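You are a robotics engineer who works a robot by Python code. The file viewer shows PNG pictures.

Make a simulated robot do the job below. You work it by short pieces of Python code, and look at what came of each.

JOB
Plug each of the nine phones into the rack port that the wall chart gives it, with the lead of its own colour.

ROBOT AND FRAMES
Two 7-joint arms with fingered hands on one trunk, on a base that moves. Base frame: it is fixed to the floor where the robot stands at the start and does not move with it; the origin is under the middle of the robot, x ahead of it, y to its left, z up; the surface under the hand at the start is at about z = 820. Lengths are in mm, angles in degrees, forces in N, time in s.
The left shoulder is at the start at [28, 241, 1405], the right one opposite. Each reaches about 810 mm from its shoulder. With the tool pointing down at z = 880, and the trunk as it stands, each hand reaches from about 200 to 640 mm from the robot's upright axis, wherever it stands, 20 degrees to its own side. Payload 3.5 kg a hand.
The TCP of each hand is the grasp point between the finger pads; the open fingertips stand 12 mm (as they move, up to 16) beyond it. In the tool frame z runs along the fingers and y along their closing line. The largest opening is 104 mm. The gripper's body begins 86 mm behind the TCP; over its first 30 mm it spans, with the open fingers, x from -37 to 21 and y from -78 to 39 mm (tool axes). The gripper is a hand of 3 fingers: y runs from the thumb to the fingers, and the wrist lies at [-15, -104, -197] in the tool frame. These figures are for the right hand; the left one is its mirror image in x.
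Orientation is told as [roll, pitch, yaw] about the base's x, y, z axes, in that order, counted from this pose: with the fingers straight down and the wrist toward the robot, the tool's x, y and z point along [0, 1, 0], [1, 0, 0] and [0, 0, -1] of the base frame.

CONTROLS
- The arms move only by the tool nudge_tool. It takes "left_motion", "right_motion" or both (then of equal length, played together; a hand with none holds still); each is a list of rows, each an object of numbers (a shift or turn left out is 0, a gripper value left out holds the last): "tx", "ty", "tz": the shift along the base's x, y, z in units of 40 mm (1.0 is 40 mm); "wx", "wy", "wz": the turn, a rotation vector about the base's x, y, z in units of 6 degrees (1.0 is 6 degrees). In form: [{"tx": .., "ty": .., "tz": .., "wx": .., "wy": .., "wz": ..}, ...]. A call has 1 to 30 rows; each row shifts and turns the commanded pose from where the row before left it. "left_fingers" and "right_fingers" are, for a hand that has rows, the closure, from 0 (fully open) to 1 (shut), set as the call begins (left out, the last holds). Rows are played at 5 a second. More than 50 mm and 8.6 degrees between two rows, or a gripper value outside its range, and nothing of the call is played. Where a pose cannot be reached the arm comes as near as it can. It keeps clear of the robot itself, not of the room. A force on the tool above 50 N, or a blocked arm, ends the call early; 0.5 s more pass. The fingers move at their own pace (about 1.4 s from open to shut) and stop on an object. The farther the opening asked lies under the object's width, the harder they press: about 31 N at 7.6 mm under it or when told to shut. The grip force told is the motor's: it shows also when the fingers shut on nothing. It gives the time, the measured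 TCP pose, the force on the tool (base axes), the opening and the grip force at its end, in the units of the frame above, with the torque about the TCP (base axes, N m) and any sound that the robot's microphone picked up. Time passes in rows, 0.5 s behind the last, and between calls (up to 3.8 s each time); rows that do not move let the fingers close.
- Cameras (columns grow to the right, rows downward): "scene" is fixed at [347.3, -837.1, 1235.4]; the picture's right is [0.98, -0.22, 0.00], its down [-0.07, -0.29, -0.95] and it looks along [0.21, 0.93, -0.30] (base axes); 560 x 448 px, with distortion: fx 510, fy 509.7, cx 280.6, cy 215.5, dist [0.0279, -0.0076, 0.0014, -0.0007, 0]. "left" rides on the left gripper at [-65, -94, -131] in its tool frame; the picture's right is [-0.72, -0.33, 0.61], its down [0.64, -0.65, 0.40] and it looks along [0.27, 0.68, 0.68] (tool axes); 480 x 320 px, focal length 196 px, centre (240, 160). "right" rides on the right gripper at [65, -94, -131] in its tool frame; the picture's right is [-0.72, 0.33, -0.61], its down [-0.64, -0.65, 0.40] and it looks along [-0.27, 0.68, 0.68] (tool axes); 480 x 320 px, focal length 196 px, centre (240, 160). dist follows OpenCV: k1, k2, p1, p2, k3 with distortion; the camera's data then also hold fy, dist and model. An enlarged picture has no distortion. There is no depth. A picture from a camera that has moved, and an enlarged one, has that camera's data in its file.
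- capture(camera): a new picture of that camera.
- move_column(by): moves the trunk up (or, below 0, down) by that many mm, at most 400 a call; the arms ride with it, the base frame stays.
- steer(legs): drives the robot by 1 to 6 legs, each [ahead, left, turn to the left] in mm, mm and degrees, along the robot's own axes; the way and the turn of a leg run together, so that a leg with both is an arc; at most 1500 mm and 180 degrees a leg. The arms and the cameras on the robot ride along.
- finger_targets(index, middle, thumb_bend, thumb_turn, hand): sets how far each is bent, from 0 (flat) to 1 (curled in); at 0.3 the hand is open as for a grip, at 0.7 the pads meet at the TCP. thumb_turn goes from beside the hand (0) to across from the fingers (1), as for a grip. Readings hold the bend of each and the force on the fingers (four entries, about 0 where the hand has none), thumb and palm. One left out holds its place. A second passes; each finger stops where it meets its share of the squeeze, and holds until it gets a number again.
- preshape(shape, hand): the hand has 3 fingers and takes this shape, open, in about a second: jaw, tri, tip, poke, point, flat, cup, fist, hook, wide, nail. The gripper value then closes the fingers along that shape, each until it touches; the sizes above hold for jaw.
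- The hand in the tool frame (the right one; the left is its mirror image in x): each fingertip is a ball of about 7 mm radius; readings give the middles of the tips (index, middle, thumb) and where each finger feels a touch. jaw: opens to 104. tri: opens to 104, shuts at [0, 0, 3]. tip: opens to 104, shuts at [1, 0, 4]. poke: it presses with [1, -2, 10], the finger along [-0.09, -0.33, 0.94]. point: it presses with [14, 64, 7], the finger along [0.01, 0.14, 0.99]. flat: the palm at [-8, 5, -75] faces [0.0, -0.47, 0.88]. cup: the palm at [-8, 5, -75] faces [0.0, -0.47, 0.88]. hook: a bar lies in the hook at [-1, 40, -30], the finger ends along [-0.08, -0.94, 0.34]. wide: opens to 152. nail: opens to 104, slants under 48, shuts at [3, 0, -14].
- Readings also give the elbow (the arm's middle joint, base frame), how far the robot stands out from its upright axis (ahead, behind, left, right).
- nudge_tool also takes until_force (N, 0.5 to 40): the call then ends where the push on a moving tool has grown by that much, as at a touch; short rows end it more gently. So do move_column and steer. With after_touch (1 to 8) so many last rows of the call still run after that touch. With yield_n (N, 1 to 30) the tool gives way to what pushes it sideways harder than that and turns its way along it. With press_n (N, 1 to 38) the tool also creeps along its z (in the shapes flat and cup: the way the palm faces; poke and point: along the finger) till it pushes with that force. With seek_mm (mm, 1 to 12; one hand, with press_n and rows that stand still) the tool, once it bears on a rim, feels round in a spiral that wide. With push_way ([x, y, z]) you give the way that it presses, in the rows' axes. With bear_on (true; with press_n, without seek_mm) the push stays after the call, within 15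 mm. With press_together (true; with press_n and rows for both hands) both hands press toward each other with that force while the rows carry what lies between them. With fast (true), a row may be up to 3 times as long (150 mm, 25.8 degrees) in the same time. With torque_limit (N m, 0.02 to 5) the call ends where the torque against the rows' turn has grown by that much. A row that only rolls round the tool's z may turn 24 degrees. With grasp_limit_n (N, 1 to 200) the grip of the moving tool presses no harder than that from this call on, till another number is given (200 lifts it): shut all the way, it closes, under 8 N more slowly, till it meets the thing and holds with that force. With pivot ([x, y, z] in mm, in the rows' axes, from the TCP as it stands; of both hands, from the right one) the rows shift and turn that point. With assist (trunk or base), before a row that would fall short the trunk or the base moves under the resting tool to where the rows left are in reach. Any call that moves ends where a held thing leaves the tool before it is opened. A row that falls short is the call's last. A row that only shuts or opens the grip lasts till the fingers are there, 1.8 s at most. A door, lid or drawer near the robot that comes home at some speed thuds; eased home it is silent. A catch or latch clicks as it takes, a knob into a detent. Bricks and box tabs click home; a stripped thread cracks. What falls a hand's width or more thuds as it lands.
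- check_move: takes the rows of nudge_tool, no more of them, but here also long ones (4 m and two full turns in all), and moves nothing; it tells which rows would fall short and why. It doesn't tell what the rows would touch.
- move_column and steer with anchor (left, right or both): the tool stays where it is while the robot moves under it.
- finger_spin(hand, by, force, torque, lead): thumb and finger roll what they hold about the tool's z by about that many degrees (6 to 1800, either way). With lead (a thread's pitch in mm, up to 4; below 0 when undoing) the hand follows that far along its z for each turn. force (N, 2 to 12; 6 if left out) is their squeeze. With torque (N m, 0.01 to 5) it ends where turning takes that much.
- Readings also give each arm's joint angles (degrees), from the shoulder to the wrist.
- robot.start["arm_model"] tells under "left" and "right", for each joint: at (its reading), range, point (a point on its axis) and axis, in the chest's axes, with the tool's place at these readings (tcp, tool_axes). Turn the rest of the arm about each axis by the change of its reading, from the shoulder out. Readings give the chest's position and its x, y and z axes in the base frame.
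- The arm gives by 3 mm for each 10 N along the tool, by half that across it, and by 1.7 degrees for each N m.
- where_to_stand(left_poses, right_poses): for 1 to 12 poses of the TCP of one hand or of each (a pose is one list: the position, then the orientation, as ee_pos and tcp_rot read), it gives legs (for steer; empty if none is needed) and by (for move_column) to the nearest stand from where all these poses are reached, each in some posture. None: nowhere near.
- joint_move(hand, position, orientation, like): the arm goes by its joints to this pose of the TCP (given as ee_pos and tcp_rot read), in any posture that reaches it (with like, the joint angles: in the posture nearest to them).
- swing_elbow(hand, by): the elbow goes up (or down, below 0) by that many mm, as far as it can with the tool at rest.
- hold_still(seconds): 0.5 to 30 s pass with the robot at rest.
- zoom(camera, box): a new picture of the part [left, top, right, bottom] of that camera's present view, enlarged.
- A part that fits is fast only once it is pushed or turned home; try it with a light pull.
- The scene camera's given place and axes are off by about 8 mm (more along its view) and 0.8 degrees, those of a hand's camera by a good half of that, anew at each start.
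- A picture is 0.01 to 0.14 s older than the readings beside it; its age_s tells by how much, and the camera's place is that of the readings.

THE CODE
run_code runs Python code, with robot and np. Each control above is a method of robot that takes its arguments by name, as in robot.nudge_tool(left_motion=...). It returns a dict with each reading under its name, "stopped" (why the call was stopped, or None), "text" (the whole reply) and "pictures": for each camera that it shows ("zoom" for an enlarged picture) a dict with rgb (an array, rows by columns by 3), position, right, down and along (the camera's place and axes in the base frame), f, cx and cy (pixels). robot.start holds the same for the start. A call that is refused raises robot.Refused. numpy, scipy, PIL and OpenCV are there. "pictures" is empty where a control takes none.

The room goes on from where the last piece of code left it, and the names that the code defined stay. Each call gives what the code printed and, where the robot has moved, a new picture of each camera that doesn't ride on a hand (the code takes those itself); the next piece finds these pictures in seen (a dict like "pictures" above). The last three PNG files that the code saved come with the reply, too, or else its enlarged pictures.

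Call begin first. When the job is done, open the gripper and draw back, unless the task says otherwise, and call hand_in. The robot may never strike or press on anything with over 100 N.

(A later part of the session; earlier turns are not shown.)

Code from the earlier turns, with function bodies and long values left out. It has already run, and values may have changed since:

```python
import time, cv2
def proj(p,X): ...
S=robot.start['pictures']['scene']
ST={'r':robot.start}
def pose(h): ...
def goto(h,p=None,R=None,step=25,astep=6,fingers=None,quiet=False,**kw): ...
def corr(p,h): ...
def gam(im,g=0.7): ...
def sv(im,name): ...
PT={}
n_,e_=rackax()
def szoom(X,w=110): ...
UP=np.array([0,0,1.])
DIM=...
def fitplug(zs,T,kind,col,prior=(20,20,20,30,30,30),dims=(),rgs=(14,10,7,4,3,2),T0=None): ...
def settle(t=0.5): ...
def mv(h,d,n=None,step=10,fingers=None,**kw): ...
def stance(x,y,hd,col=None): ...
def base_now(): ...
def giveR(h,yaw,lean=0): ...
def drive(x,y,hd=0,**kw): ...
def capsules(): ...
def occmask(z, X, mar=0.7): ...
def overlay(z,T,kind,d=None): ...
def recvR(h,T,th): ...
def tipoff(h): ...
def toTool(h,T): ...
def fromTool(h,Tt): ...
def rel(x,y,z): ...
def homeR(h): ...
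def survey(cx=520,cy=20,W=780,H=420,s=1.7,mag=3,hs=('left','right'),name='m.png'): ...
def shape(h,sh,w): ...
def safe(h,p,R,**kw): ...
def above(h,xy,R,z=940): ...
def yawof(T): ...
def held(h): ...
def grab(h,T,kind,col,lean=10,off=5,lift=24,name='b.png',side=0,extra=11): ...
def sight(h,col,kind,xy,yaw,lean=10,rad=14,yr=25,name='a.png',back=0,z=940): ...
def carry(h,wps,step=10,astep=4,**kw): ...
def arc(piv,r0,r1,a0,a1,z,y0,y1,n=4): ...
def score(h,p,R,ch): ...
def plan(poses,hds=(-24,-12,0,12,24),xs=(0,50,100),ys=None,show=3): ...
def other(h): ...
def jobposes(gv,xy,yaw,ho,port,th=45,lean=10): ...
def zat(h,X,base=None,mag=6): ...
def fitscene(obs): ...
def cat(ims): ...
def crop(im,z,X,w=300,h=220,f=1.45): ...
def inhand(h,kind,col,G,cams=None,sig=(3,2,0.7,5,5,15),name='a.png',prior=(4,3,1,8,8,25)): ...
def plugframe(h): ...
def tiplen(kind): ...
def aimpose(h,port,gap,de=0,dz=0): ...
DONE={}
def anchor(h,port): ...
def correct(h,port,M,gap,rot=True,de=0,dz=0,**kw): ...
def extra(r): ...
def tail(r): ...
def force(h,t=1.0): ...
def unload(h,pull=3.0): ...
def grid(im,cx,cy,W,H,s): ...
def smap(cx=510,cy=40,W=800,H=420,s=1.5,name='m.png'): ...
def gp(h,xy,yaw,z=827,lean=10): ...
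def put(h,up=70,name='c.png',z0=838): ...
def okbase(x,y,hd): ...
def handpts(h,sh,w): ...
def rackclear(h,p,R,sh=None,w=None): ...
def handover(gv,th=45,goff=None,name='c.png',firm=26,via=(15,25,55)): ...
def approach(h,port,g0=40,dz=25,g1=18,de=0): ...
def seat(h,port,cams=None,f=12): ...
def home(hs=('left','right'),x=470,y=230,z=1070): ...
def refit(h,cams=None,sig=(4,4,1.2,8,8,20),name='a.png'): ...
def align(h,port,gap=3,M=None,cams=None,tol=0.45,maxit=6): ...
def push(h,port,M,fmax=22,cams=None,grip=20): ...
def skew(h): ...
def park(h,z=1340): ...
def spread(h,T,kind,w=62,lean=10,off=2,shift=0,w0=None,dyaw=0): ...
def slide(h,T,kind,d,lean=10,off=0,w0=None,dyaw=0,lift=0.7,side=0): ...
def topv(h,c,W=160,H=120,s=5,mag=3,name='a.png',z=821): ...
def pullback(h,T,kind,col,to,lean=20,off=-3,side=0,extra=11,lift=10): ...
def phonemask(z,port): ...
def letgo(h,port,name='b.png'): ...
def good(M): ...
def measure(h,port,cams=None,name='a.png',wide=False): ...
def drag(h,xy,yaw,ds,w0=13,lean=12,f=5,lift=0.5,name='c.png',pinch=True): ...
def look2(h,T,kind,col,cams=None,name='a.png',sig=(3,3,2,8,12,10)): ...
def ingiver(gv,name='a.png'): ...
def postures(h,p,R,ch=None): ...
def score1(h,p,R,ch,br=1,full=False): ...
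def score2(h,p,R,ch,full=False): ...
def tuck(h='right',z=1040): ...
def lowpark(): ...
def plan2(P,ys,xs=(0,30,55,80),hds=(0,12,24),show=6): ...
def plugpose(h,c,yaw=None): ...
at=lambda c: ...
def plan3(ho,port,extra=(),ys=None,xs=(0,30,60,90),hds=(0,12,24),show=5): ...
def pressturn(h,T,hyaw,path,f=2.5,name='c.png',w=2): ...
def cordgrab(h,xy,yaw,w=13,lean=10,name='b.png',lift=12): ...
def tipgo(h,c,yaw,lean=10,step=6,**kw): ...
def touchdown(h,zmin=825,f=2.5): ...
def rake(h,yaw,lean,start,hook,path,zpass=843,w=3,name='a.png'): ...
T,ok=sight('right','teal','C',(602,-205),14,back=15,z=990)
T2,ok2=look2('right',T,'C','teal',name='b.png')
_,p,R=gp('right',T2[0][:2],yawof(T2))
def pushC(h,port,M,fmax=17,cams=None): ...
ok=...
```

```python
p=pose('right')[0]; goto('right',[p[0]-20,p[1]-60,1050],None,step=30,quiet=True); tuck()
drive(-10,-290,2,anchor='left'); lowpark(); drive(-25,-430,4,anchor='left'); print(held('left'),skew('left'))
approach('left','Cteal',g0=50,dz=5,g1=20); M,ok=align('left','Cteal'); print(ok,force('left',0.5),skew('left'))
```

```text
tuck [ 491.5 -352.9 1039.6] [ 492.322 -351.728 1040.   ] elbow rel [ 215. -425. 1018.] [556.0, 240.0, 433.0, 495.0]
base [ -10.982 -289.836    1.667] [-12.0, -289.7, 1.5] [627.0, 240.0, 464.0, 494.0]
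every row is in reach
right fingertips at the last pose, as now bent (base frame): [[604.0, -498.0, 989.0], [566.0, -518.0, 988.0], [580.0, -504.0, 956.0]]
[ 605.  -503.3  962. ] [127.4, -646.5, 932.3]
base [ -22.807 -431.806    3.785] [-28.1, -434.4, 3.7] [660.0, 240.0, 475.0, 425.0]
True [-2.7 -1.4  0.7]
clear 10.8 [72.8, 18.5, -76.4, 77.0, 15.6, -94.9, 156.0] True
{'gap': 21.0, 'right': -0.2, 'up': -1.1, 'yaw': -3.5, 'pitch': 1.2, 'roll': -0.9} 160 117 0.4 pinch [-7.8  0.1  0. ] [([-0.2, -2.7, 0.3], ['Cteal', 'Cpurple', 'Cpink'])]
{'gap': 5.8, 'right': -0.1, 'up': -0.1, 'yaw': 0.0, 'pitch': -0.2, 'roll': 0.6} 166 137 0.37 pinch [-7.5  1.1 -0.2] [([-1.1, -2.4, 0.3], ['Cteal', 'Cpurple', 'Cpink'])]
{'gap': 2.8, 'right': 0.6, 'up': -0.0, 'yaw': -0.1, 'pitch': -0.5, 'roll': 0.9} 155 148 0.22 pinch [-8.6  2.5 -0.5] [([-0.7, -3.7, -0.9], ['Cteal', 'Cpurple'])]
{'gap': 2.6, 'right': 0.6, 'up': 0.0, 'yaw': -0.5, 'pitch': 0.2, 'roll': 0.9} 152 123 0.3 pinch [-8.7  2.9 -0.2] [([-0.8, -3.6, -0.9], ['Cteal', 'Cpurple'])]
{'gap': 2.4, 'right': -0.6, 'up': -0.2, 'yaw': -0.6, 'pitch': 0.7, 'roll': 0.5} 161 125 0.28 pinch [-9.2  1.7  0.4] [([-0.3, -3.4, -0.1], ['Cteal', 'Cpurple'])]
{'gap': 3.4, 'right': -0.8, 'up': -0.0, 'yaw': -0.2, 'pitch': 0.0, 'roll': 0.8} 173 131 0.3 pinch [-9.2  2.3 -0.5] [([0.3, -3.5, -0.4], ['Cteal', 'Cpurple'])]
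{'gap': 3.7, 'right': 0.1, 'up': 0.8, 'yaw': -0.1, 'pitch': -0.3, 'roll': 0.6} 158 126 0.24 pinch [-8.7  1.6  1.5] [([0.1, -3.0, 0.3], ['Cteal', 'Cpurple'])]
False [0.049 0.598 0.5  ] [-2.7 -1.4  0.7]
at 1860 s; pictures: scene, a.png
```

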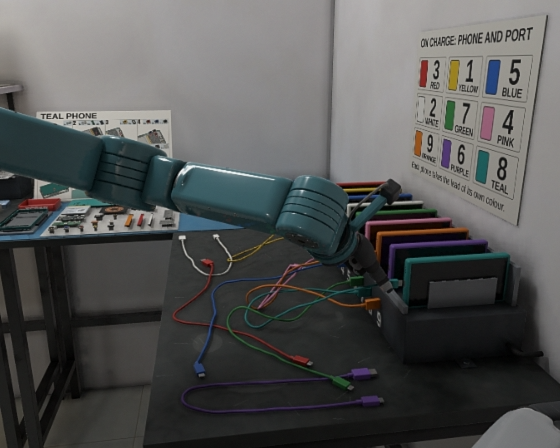

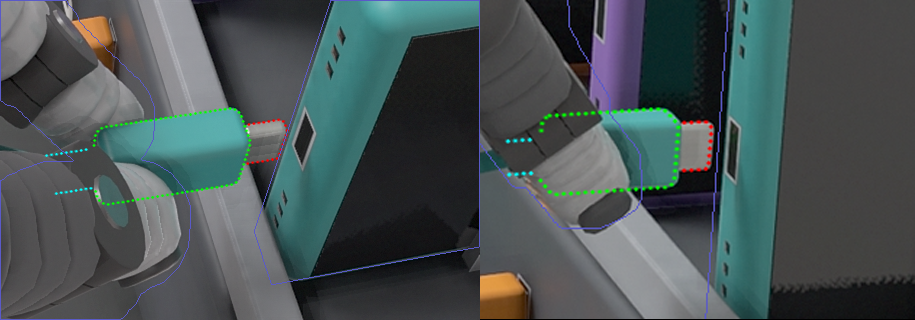

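```python
mv('left',n_*1.5-UP*0.6,n=2); M=measure('left','Cteal',wide=True)
if abs(M['right'])<0.9 and abs(M['up'])<0.9:
    M,ok=pushC('left','Cteal',M); print(ok)
    if ok and M['gap']<-5.9: letgo('left','Cteal'); home(('left',)); smap()
```

```text
{'gap': 1.1, 'right': 0.9, 'up': 0.9, 'yaw': -1.2, 'pitch': 1.4, 'roll': 0.6} 133 116 0.28 pinch [-8.5  1.5 -1.5] [([0.2, -3.9, -0.3], ['Cteal', 'Cpurple'])]
at 1861 s; pictures: scene, a.png
```

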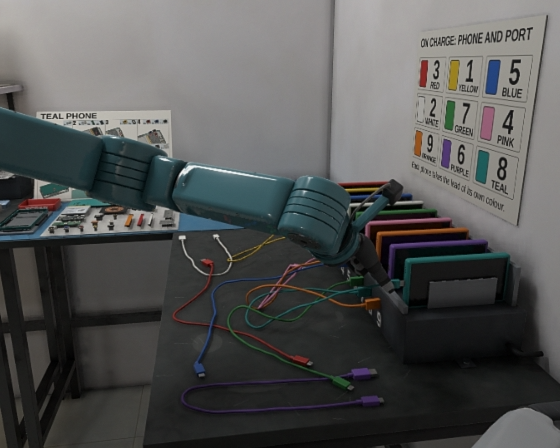

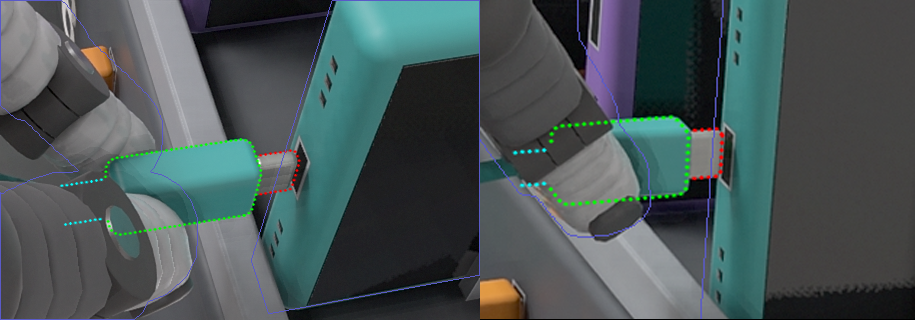

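```python
for k in range(4):
    mv('left',-e_*M['right']*0.8-UP*M['up']*0.8,n=2); settle(0.5); M=measure('left','Cteal',wide=True)
    if abs(M['right'])<0.6 and abs(M['up'])<0.7: break
if abs(M['right'])<0.9 and abs(M['up'])<0.9:
    M,ok=pushC('left','Cteal',M); print(ok)
    if ok and M['gap']<-5.9: letgo('left','Cteal'); home(('left',)); smap()
```

```text
{'gap': 1.1, 'right': -0.1, 'up': -1.0, 'yaw': -0.8, 'pitch': 0.6, 'roll': 1.0} 144 118 0.33 pinch [-9.6  1.6 -1.2] [([0.8, -3.4, 0.3], ['Cteal', 'Cpurple'])]
{'gap': 1.1, 'right': -0.4, 'up': -0.1, 'yaw': -0.4, 'pitch': 0.1, 'roll': 0.8} 131 111 0.3 pinch [-7.5  0.9  1.2] [([-0.4, -2.9, 0.2], ['Cteal', 'Cpurple'])]
{'gap': -1.2, 'right': 0.1, 'up': -0.1, 'yaw': -0.5, 'pitch': 0.0, 'roll': 0.7} 118 98 0.3 pinch [-8.1  3.3  0.1] [([-1.0, -2.7, -0.5], ['Cteal', 'Cpurple'])]
{'gap': -1.8, 'right': 0.2, 'up': -0.0, 'yaw': -2.6, 'pitch': 0.2, 'roll': 0.4} 112 89 0.26 pinch [-7.5  3.4 -1.3] [([-0.4, -4.2, -1.1], ['Cteal', 'Cpurple'])]
{'gap': -3.3, 'right': 0.4, 'up': 0.4, 'yaw': -3.4, 'pitch': 3.2, 'roll': 1.0} 91 80 0.47 pinch [-7.7  3.4 -1.1] [([-0.3, -4.1, -1.0], ['Cteal', 'Cpurple'])]
{'gap': -3.5, 'right': 0.2, 'up': 0.1, 'yaw': -3.3, 'pitch': 2.5, 'roll': 0.7} 82 70 0.36 pinch [-7.3  3.5 -0.4] [([-0.4, -4.0, -0.8], ['Cteal', 'Cpurple'])]
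forces [[-3.8, -0.4, -0.2], [-6.7, -0.0, 0.3, [-3.3, -1.0, 1.7]], [-8.2, -0.7, 0.0, [-2.9, -0.9, 0.7]], [-10.0, -0.9, 0.6, [-3.4, -0.2, 1.3]], [-8.3, -0.6, 0.1, [-2.6, -0.7, 0.8], 'heard: snap']] snap True
seat [-8.6 -0.8  0.5]
{'gap': -5.6, 'right': 1.8, 'up': 0.4, 'yaw': -3.8, 'pitch': 1.4, 'roll': -0.5} 46 45 0.28 pinch [-6.8  3.7 -1. ] [([0.4, -2.2, -2.0], ['Cpurple'])]
True
at 1871 s; pictures: scene, a.png
```

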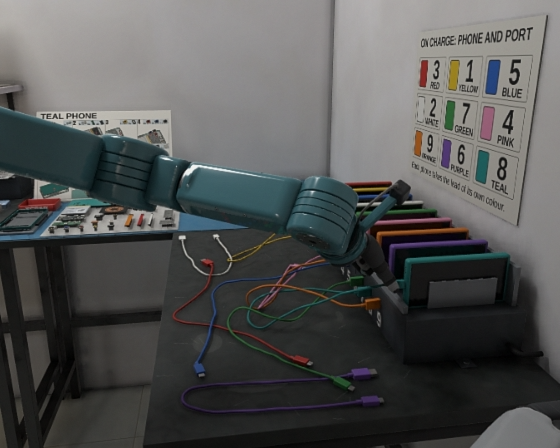

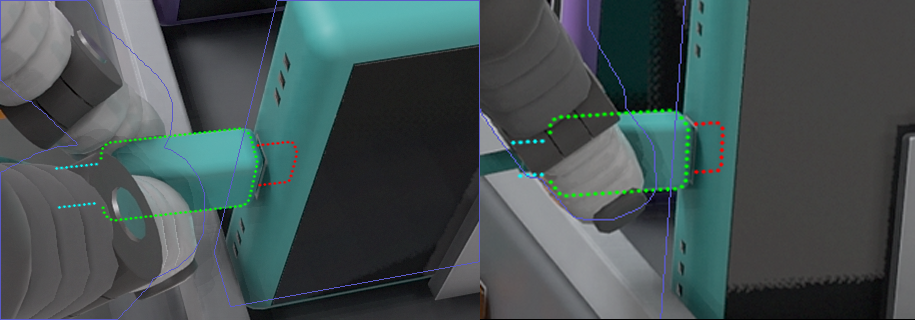

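```python
M=seat('left','Cteal',f=11.5); sv(cat([gam(zat('left',PT['Cteal'],mag=8)['rgb']),gam(szoom(PT['Cteal'],45)['rgb'],0.6)]),'c.png')
if M['gap']<-6.1: letgo('left','Cteal'); home(('left',)); smap()
```

```text
seat [-13.3  -0.1  -1.8]
{'gap': -7.1, 'right': 0.6, 'up': 0.2, 'yaw': -0.6, 'pitch': -0.2, 'roll': -3.0} 35 35 0.17 pinch [-6.6  2.5  1.1] [([-0.5, -1.0, -1.1], ['Cpurple'])]
{'gap': -4.3, 'right': 2.4, 'up': 2.8, 'yaw': -3.4, 'pitch': 5.6, 'roll': 0.9} 51 41 0.47 pinch [-6.4  2.3  0.4] [([-0.1, -1.0, -1.0], ['Cpurple'])]
light pull [ 1.7 -1.6 -1. ]
left [654.0, -217.7, 933.4] F [0.1, 0.5, 0.0] T [0.01, 0.02, 0.0] w 19.3 gf 0.1 ff [0.0, 0.0, 0.0, 0.0, 0.0, 0.0] tips [-0.3, 16.1, 4.3] [0.1, -17.9, 3.7] touch None stop None []
left [605.8, -216.2, 1011.0] F [-0.2, -0.7, -0.9] T [0.01, -0.03, 0.0] w 19.3 gf 0.1 ff [0.0, 0.0, 0.1, 0.0, 0.0, 0.0] tips [-0.3, 16.1, 4.3] [0.1, -17.9, 3.7] touch None stop None []
at 1889 s; pictures: scene, c.png, b.png, m.png
```

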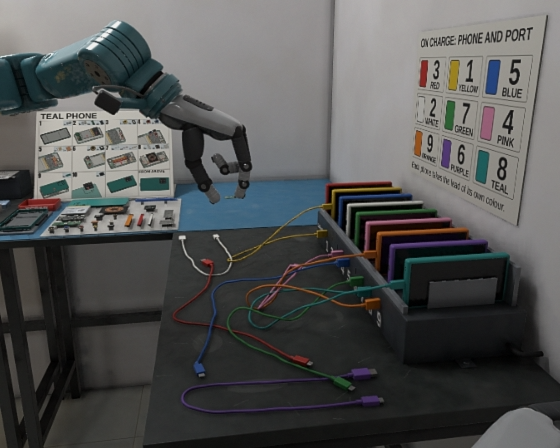

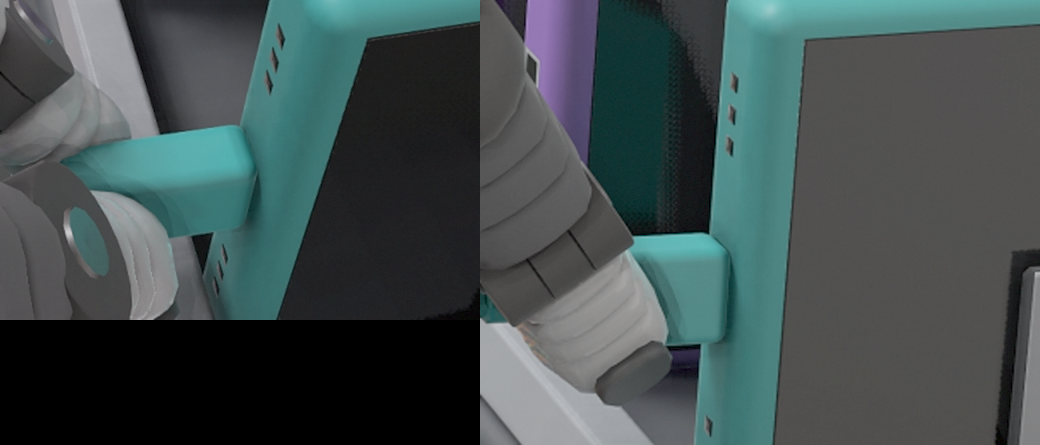

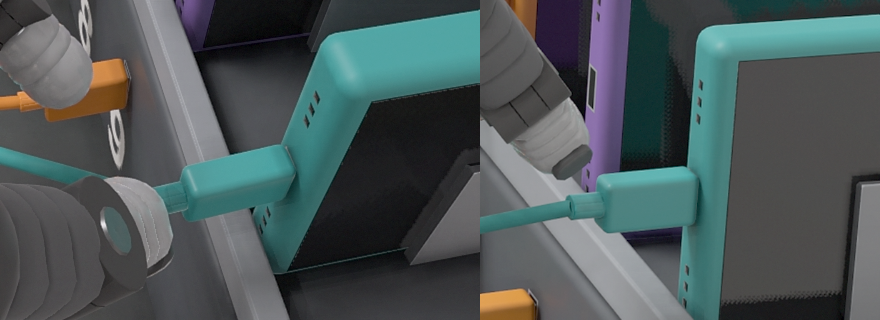

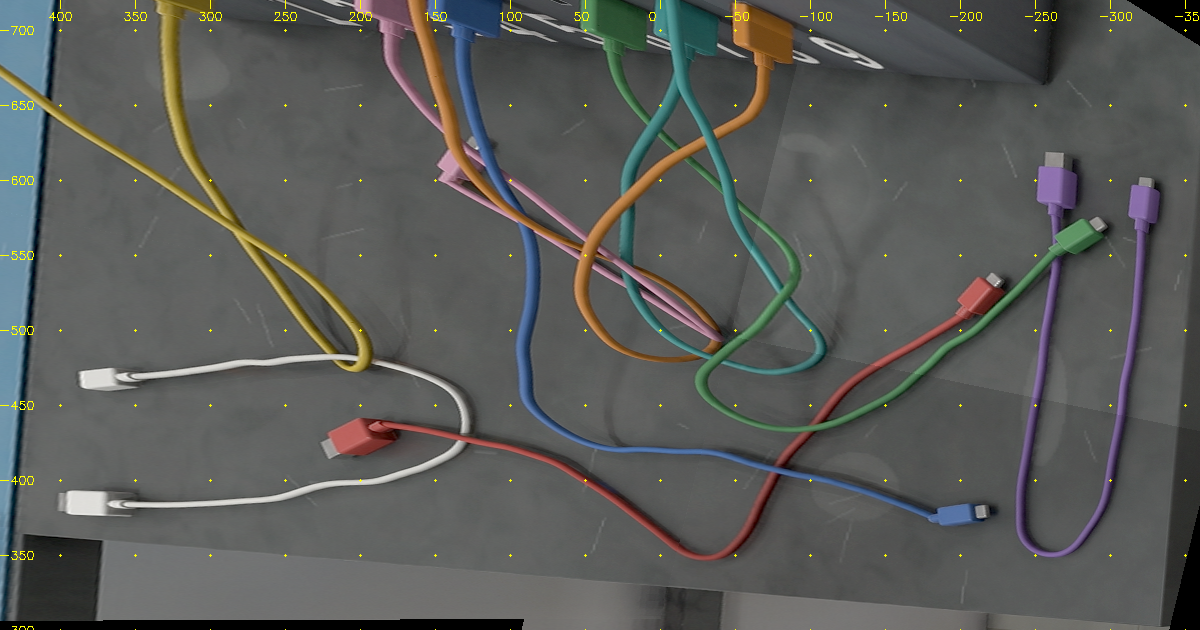

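```python
def gallery(keys,name='a.png',mm=42):
    ims=[]; Sc=corr(S,'scene')
    for k in keys:
        X=PT[k]-n_*8; z=corr(szoom(X,70),'scene'); u,v=proj(z,X); s=z['f']/np.linalg.norm(X-z['position']); r=mm/2*s
        A=np.array([[2*r/300,0,u-r],[0,2*r/300,v-r*0.8]]); im=cv2.warpAffine(gam(z['rgb'],0.6),A,(300,240),flags=cv2.INTER_CUBIC|cv2.WARP_INVERSE_MAP); cv2.putText(im,k,(4,16),0,0.55,(255,255,255)); ims.append(im)
    while len(ims)%5: ims.append(np.zeros_like(ims[0]))
    sv(np.vstack([np.hstack(ims[i:i+5]) for i in range(0,len(ims),5)]),name)
gallery(sorted(DONE)); print(DONE)
```

```text
{'A1': 'yellow', 'A7': 'green', 'A8': 'teal', 'Cyellow': 'yellow', 'A4': 'pink', 'Corange': 'orange', 'A9': 'orange', 'A5': 'blue', 'Cteal': 'teal'}
at 1889 s; pictures: a.png
```

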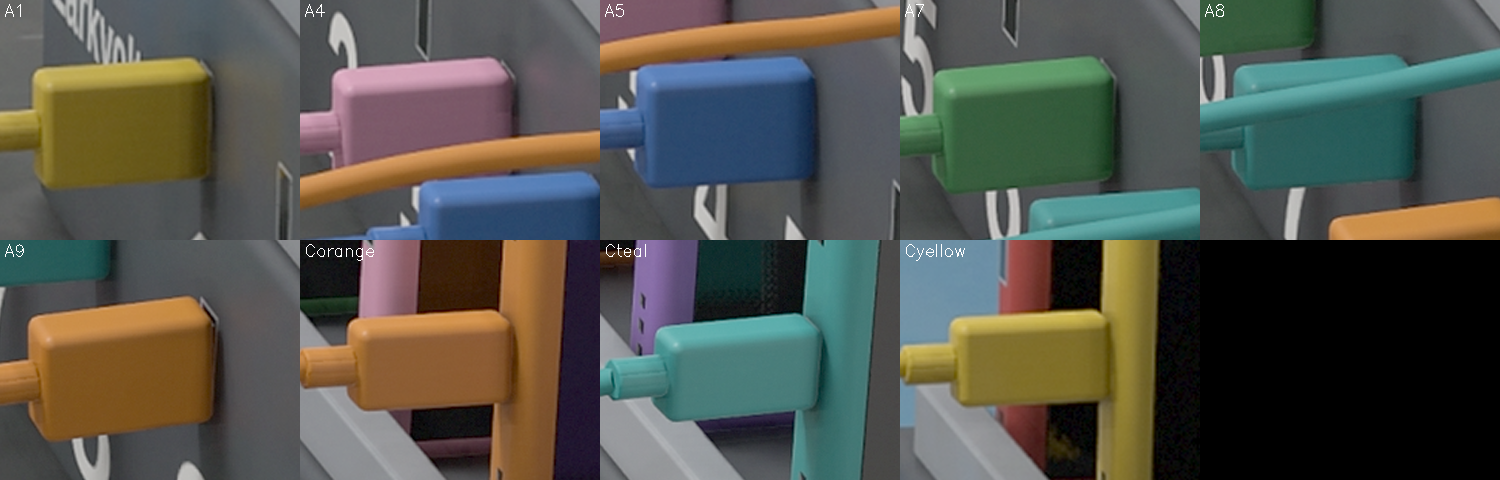

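```python
def depth(port,cams,name='a.png'):
    kind=port[0]; col=DONE[port]; F=plugframe('left'); G=(PT[port]-n_*(DIM[kind]['Lb']/2),F); zs=[]
    for k in cams:
        z=occmask(zat(k,G[0]),G[0])
        if k!='scene': sh,ks=anchor(k,port); z['position']=z['position']-sh
        if kind=='C': phonemask(z,port)
        zs.append(z)
    T,d,i=fitplug(zs,G,kind,col,prior=(3,0.7,0.7,5,8,8),rgs=(6,4,3,2,1.5),T0=G); f=T[0]+T[1][:,0]*DIM[kind]['Lb']/2-PT[port]; a=T[1][:,0]
    print(port,'body gap',round(-f@n_,2),'right',round(f@e_,1),'up',round(f[2],1),'yaw',round(np.degrees(np.arcsin(-a@e_)),1),'pitch',round(np.degrees(np.arcsin(a[2])),1),i['n'],i['inl'])
    if name: sv(cat([crop(overlay(z,T,kind),z,G[0]) if z['hand']=='scene' else overlay(z,T,kind) for z in zs]),name)
for k in sorted(DONE): depth(k,['scene'],name='a.png' if k=='A9' else None)
```

```text
A1 body gap -0.21 right 0.0 up -0.0 yaw 0.3 pitch 1.0 75 69
A4 body gap -0.02 right -0.1 up -0.2 yaw 0.9 pitch 0.7 43 40
A5 body gap -0.47 right -0.5 up -0.3 yaw 2.2 pitch -0.7 86 78
A7 body gap -0.23 right -0.6 up -0.3 yaw 3.4 pitch 0.1 94 89
A8 body gap -0.67 right 0.1 up -0.1 yaw -0.3 pitch -0.3 77 67
A9 body gap 0.17 right -0.2 up -0.2 yaw 2.2 pitch 2.2 103 96
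Corange body gap -0.32 right -0.0 up 0.2 yaw -0.3 pitch 0.2 66 54
Cteal body gap -1.64 right -0.2 up -0.4 yaw 2.5 pitch 1.2 71 52
Cyellow body gap -1.04 right -0.0 up 0.3 yaw 0.1 pitch 0.9 50 33
at 1889 s; pictures: a.png
```

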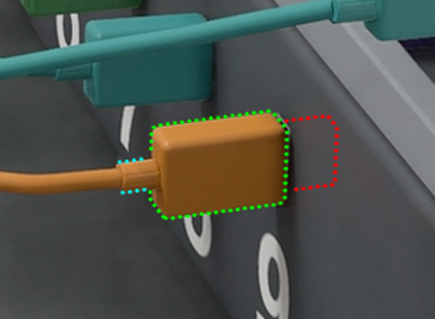

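```python
st=plan([gp('right',(557,-241),-65),gp('right',(525,-295),-70),gp('right',(520,-150),-50,z=960)],hds=(-12,0,12),xs=(0,50),ys=range(-200,51,25),show=3)
drive(-10,-290,0); tuck(); drive(*st); home(('right',))
safe('right',np.array([560,-255,940.]),giveR('right',-65,10),tol=None,step=30); topv('right',(540,-260),W=170,H=170,s=5,mag=1.3,name='b.png')
```

```text
(np.float64(37.4), 0, -175, 0, [47.0, 45.0, 40.0])
(np.float64(37.2), 0, -150, 0, [51.0, 43.0, 44.0])
(np.float64(36.9), 0, -125, 0, [53.0, 42.0, 41.0])
base [ -11.299 -289.212    0.285] [-16.4, -288.3, 0.2] [628.0, 240.0, 579.0, 424.0]
tuck [ 430.3 -485.9 1039.2] [ 429.691 -487.018 1040.   ] elbow rel [ 215. -421. 1015.] [513.0, 240.0, 579.0, 493.0]
base [  -0.599 -177.712    0.286] [-4.7, -175.9, 0.2] [512.0, 240.0, 578.0, 493.0]
at 1898 s; pictures: scene, b.png
```

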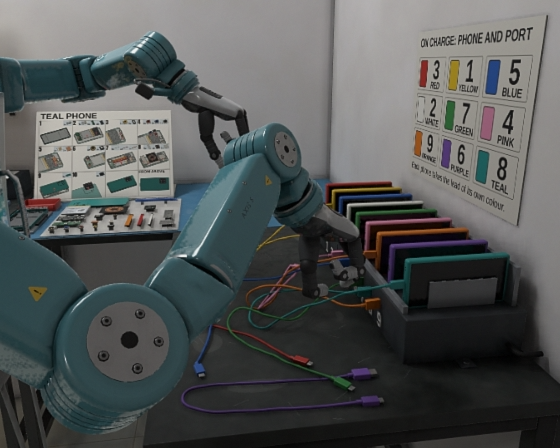

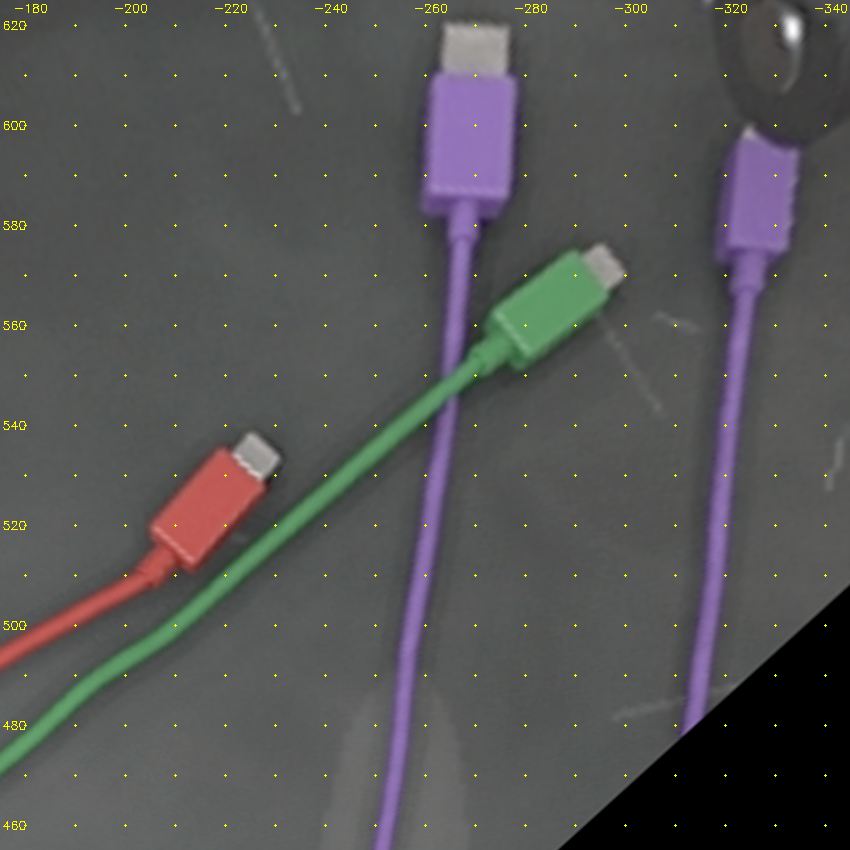

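```python
rake('right',-85,8,(555,-246),(554,-246),[(512,-245)],zpass=845)
T,ok=sight('right','green','C',(530,-292),-65,rad=22,yr=35,name='c.png'); print(ok); topv('right',(520,-270),W=170,H=140,s=5,mag=1.3,name='b.png')
```

```text
clear 64.2
down [ 554.  -246.9  828.9] 1.1 [[4.3, 12.0, 13.6], None, None]
green C {'c': [538.7, -281.1, 822.5], 'yaw': -21.9, 'pitch_up': -0.8, 'roll': -0.3} 63 22 1.37
False
at 1919 s; pictures: scene, a.png, c.png, b.png
```

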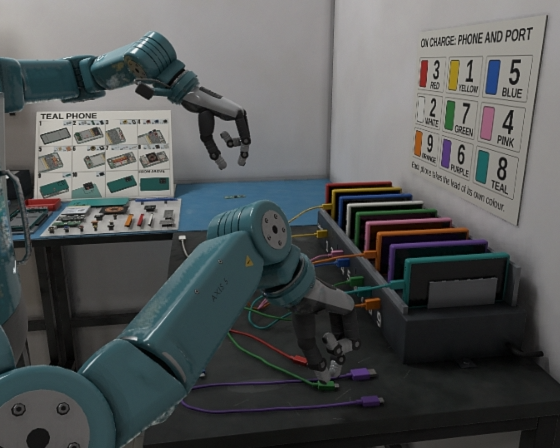

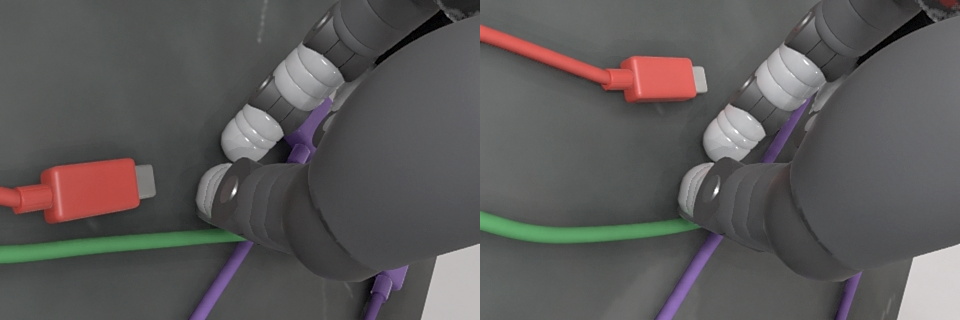

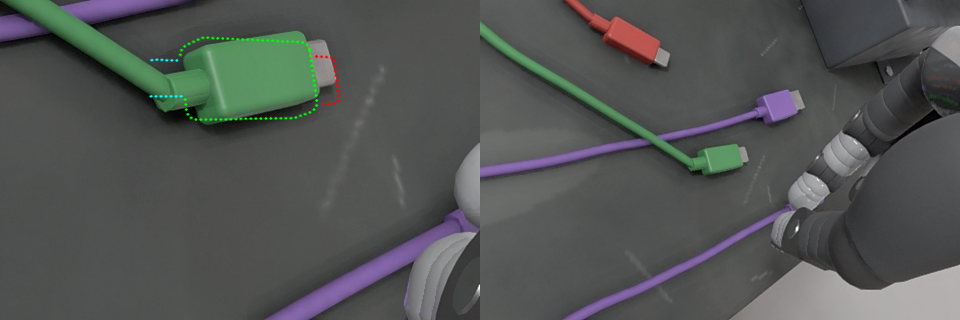

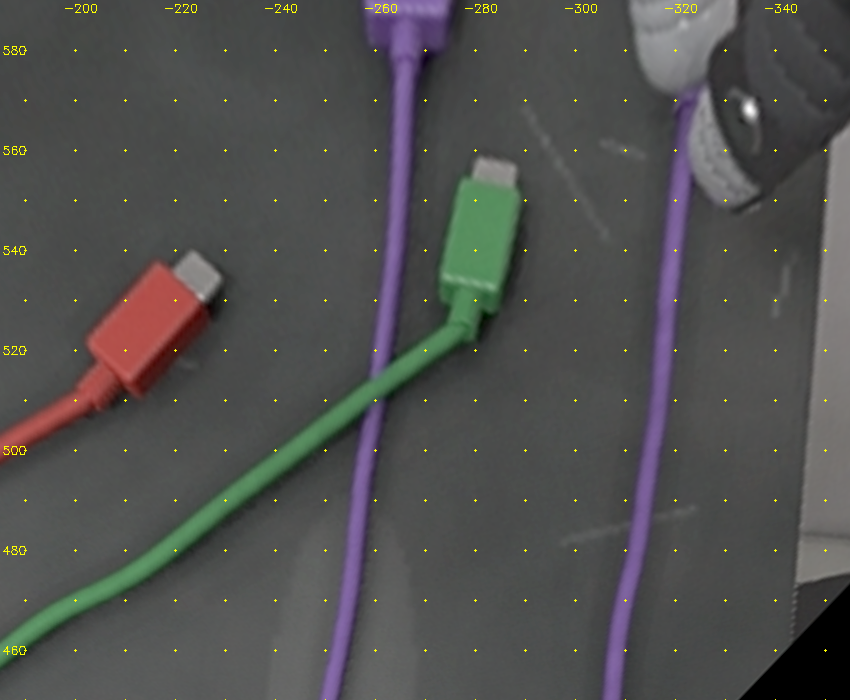

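```python
rake('right',-5,8,(568,-285),(567.5,-284.5),[(563,-259)],zpass=845)
T,ok=sight('right','green','C',(540,-281),-10,name='c.png'); print(ok); topv('right',(540,-270),W=170,H=140,s=5,mag=1.3,name='b.png')
```

```text
clear 62.3
down [ 565.5 -284.4  830. ] 0.3 None
green C {'c': [539.1, -287.7, 822.5], 'yaw': 6.6, 'pitch_up': -1.5, 'roll': -0.2} 178 167 0.49
True
at 1934 s; pictures: scene, a.png, c.png, b.png
```

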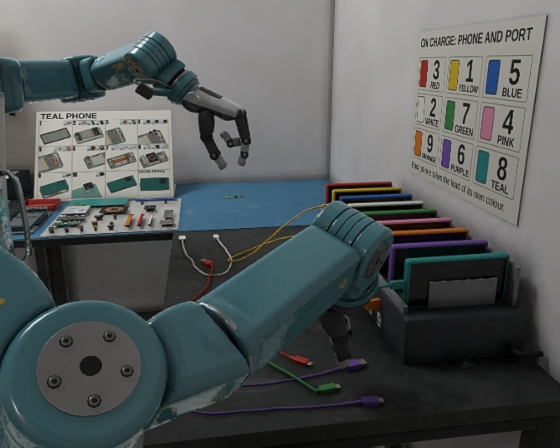

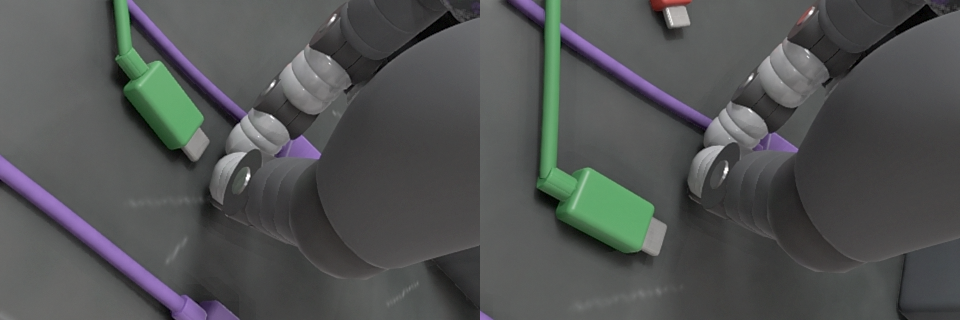

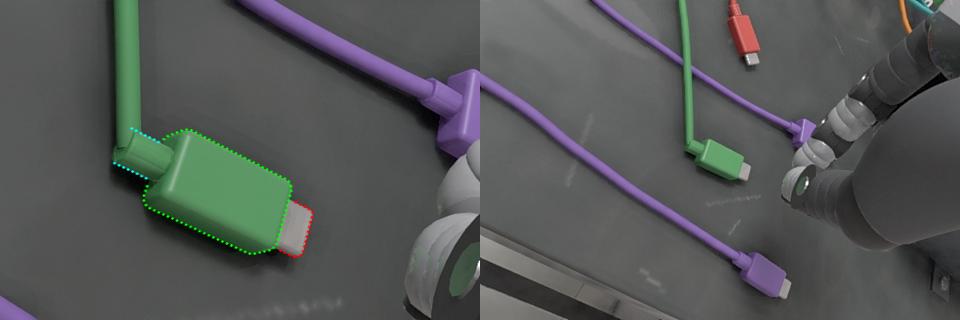

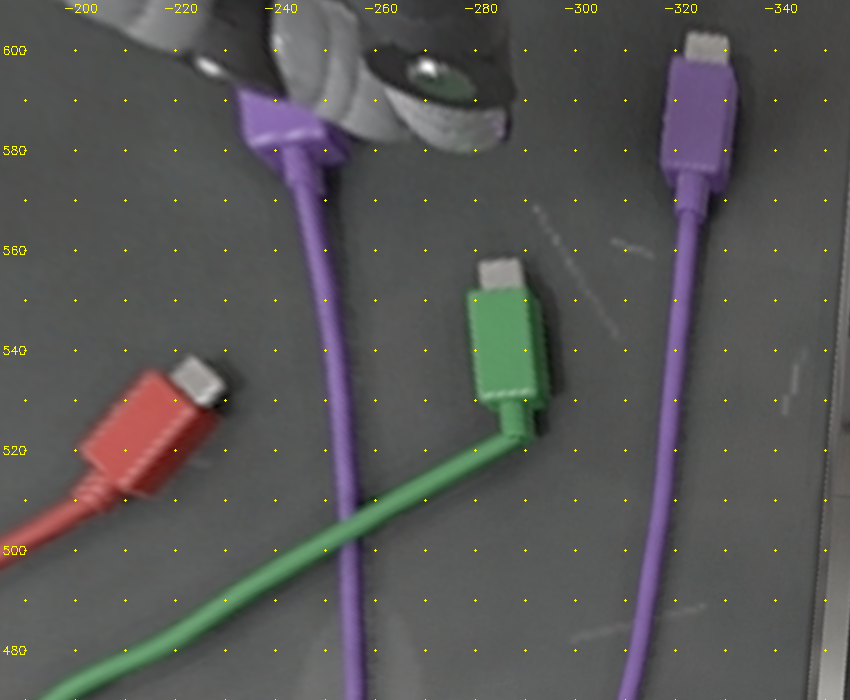

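```python
if grab('right',T,'C','green',off=5,side=2.5):
    ok=carry('right',[(535,-275,880,-5),(520,-200,950,-15)]); print(ok); Tg=ingiver('right')
    st=plan3((590,45,-3),'Cgreen',extra=[gp('right',(520,-60),-15,z=965)])
```

```text
tips at z 828.1 [[5.8, 13.8, -7.2], None, None] w 8.8
right [548.9, -286.4, 837.6] F [-0.9, -0.5, -0.8] T [-0.02, 0.02, 0.01] w 8.4 gf 5.1 ff [3.3, 0.0, 0.1, 0.0, 3.4, 0.0] tips [2.9, 10.3, -14.2] [3.0, -13.6, -15.1] touch [[0.8, 5.0, -10.8], None, [3.1, -7.4, -13.7]] stop None []
right [531.1, -200.3, 938.9] F [-0.6, -0.6, 0.3] T [0.0, -0.01, -0.03] w 8.4 gf 5.1 ff [3.3, 0.0, 0.0, 0.0, 3.3, 0.0] tips [2.9, 10.3, -14.2] [3.0, -13.6, -15.1] touch [[0.7, 4.6, -10.7], None, [2.6, -7.6, -12.5]] stop None []
True
in giver {'c': [520.7, -198.5, 946.9], 'yaw': -13.9, 'pitch_up': 2.3, 'roll': -2.2} 133 102 0.37 pinch at [ 5.1 -1.   5.6]
(np.float64(20.1), 60, -250, 24, [23.0, 24.0, 28.0, 58.0, 66.0, 38.0])
(np.float64(19.5), 90, -250, 24, [27.0, 22.0, 30.0, 62.0, 59.0, 33.0])
(np.float64(18.0), 60, -275, 24, [26.0, 26.0, 21.0, 58.0, 67.0, 43.0])
(np.float64(17.5), 60, -225, 24, [20.0, 21.0, 33.0, 57.0, 62.0, 34.0])
(np.float64(16.0), 0, -150, 12, [17.0, 19.0, 18.0, 61.0, 55.0, 49.0])
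at 1948 s; pictures: scene, b.png, a.png
```

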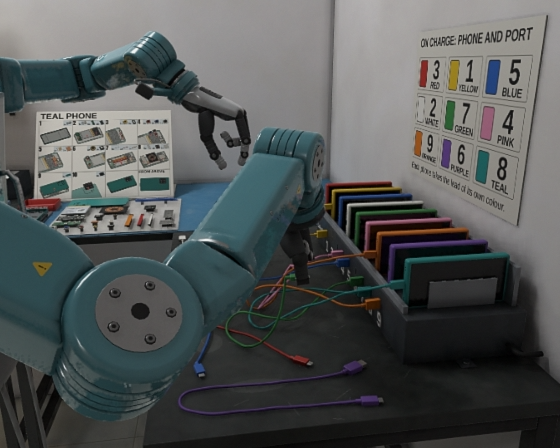

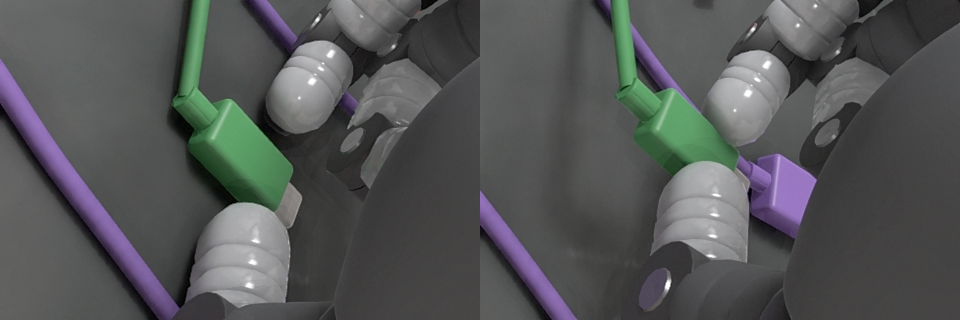

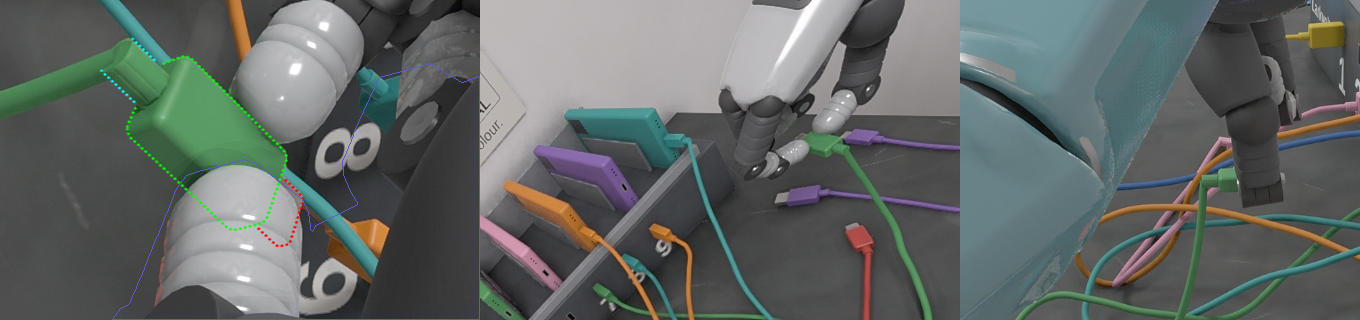

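```python
ok=carry('right',[(490,-130,985,-10)]); b=base_now(); drive(b[0],b[1],22,anchor='right'); drive(55,-235,22,anchor='right'); print(held('right'))
ok=carry('right',[(478,-50,990,0),(500,35,985,5),(560,50,960,3),(592,45,932,-3)]); print(ok); Tg=ingiver('right')
```

```text
right [499.6, -131.7, 976.1] F [-0.7, 1.0, -0.2] T [0.0, -0.01, 0.01] w 8.4 gf 5.0 ff [3.3, 0.0, 0.0, 0.0, 3.4, 0.1] tips [2.9, 10.3, -14.2] [3.0, -13.6, -15.1] touch [[1.1, 5.1, -10.9], None, [2.7, -7.0, -12.7]] stop None []
base [   0.697 -175.926   22.007] [-3.6, -174.2, 22.1] [515.0, 240.0, 579.0, 501.0]
base [  53.547 -234.049   22.186] [49.8, -233.6, 22.2] [513.0, 240.0, 579.0, 450.0]
True
right [602.4, 43.5, 922.4] F [0.0, 0.6, 0.0] T [0.02, -0.02, -0.05] w 8.4 gf 5.0 ff [3.2, 0.1, 0.1, 0.0, 3.3, 0.0] tips [2.9, 10.3, -14.2] [3.0, -13.6, -15.1] touch [[2.1, 4.7, -9.4], None, [3.5, -6.8, -12.5]] stop None []
True
in giver {'c': [590.2, 43.4, 930.7], 'yaw': -0.5, 'pitch_up': 4.0, 'roll': -9.3} 142 108 0.54 pinch at [ 7.1 -2.   4.8]
at 1963 s; pictures: scene, a.png
```

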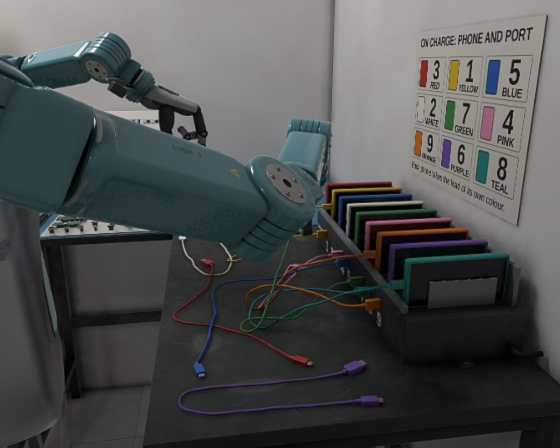

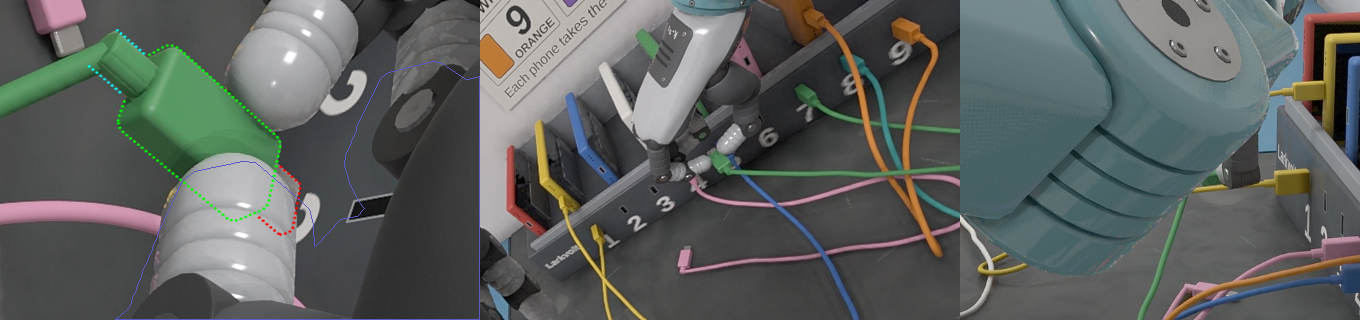

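```python
handover('right'); print(held('left'),skew('left'))
p=pose('right')[0]; goto('right',[p[0]-20,p[1]-60,1050],None,step=30,quiet=True); park('right'); print(ST['r']['right_elbow'])
```

```text
in giver {'c': [590.1, 43.3, 930.8], 'yaw': -0.5, 'pitch_up': 4.0, 'roll': -9.2} 141 103 0.55 pinch at [ 7.2 -1.9  4.8]
approach error [-0.7 -2.   0.3] None
in receiver {'c': [590.1, 41.1, 931.1], 'yaw': 0.1, 'pitch_up': 6.6, 'roll': -9.9} 107 105 0.19 pinch at [-5.1  0.4  0.9] grip 8.3
True [ 0.3 -0.6  0.3]
elbow [500.8, -474.5, 1189.2]
[500.8, -474.5, 1189.2]
at 1985 s; pictures: scene, c.png
```

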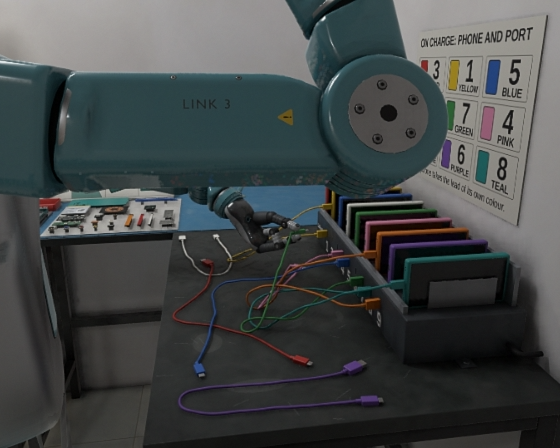

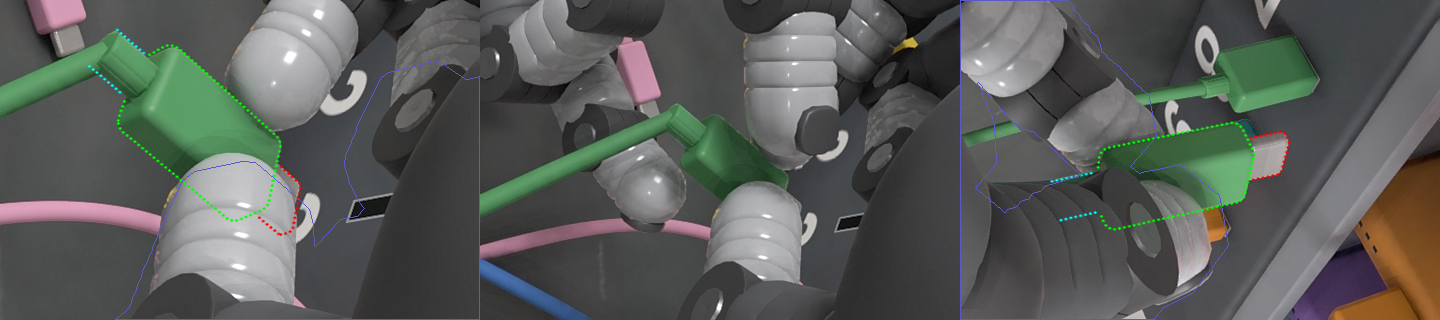

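```python
def fine(h,port,M,cams=None,n=5):
    for k in range(n):
        if abs(M['right'])<0.55 and abs(M['up'])<0.65 and good(M): return M,True
        if not good(M) or max(abs(M['right']),abs(M['up']))>3: return M,False
        mv(h,-e_*M['right']*0.75-UP*M['up']*0.75,n=2); settle(0.5); M=measure(h,port,cams,wide=True)
    return M,abs(M['right'])<0.8 and abs(M['up'])<0.9 and good(M)
approach('left','Cgreen',g0=50,dz=5,g1=20); M,ok=align('left','Cgreen',tol=0.6,maxit=4); M,ok=fine('left','Cgreen',M); print(ok,force('left',0.5),skew('left'))
```

```text
clear 7.8 [75.5, 2.8, -86.4, 70.9, 12.8, -88.4, 153.2] True
{'gap': 19.4, 'right': 1.1, 'up': -0.7, 'yaw': -2.4, 'pitch': 0.2, 'roll': 2.4} 136 115 0.31 pinch [-5.5  2.  -1.7] [([-0.5, -2.5, -1.1], ['Cgreen', 'Cwhite', 'Cpink'])]
{'gap': 5.4, 'right': 0.7, 'up': 1.2, 'yaw': 0.2, 'pitch': -0.5, 'roll': -1.2} 137 124 0.45 pinch [-4.1  2.5 -2.4] [([-1.2, -2.3, -1.6], ['Cgreen', 'Cwhite', 'Cpink'])]
{'gap': 6.5, 'right': 1.9, 'up': 1.6, 'yaw': 0.2, 'pitch': 0.3, 'roll': -1.3} 102 93 0.22 pinch [-2.3 -0.5 -1.3] [([0.0, 0.0, 0.0], [])]
{'gap': 0.6, 'right': 0.1, 'up': 0.5, 'yaw': -2.9, 'pitch': 2.0, 'roll': -1.3} 121 117 0.25 pinch [-5.1 -1.7 -0.9] [([-0.3, -1.9, 0.3], ['Cgreen', 'Cwhite', 'Cpink'])]
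{'gap': 1.8, 'right': -2.3, 'up': -0.4, 'yaw': 1.6, 'pitch': -1.7, 'roll': -0.4} 164 152 0.26 pinch [-6.4  0.4  0.3] [([-0.5, -2.4, -1.5], ['Cgreen', 'Cwhite', 'Cpink'])]
{'gap': 2.1, 'right': -1.4, 'up': -0.1, 'yaw': 2.0, 'pitch': -1.4, 'roll': -0.7} 141 128 0.39 pinch [-6.3  0.6  1. ] [([-0.4, -1.5, -0.7], ['Cgreen', 'Cwhite', 'Cpink'])]
{'gap': 2.3, 'right': -0.0, 'up': -0.0, 'yaw': 1.0, 'pitch': -1.1, 'roll': -0.3} 123 120 0.19 pinch [-4.7  1.5  0.1] [([-1.4, -2.0, -2.0], ['Cgreen', 'Cwhite'])]
True [-0.283  0.224 -1.1  ] [-1.4 -1.4  1.1]
at 1998 s; pictures: scene, a.png
```

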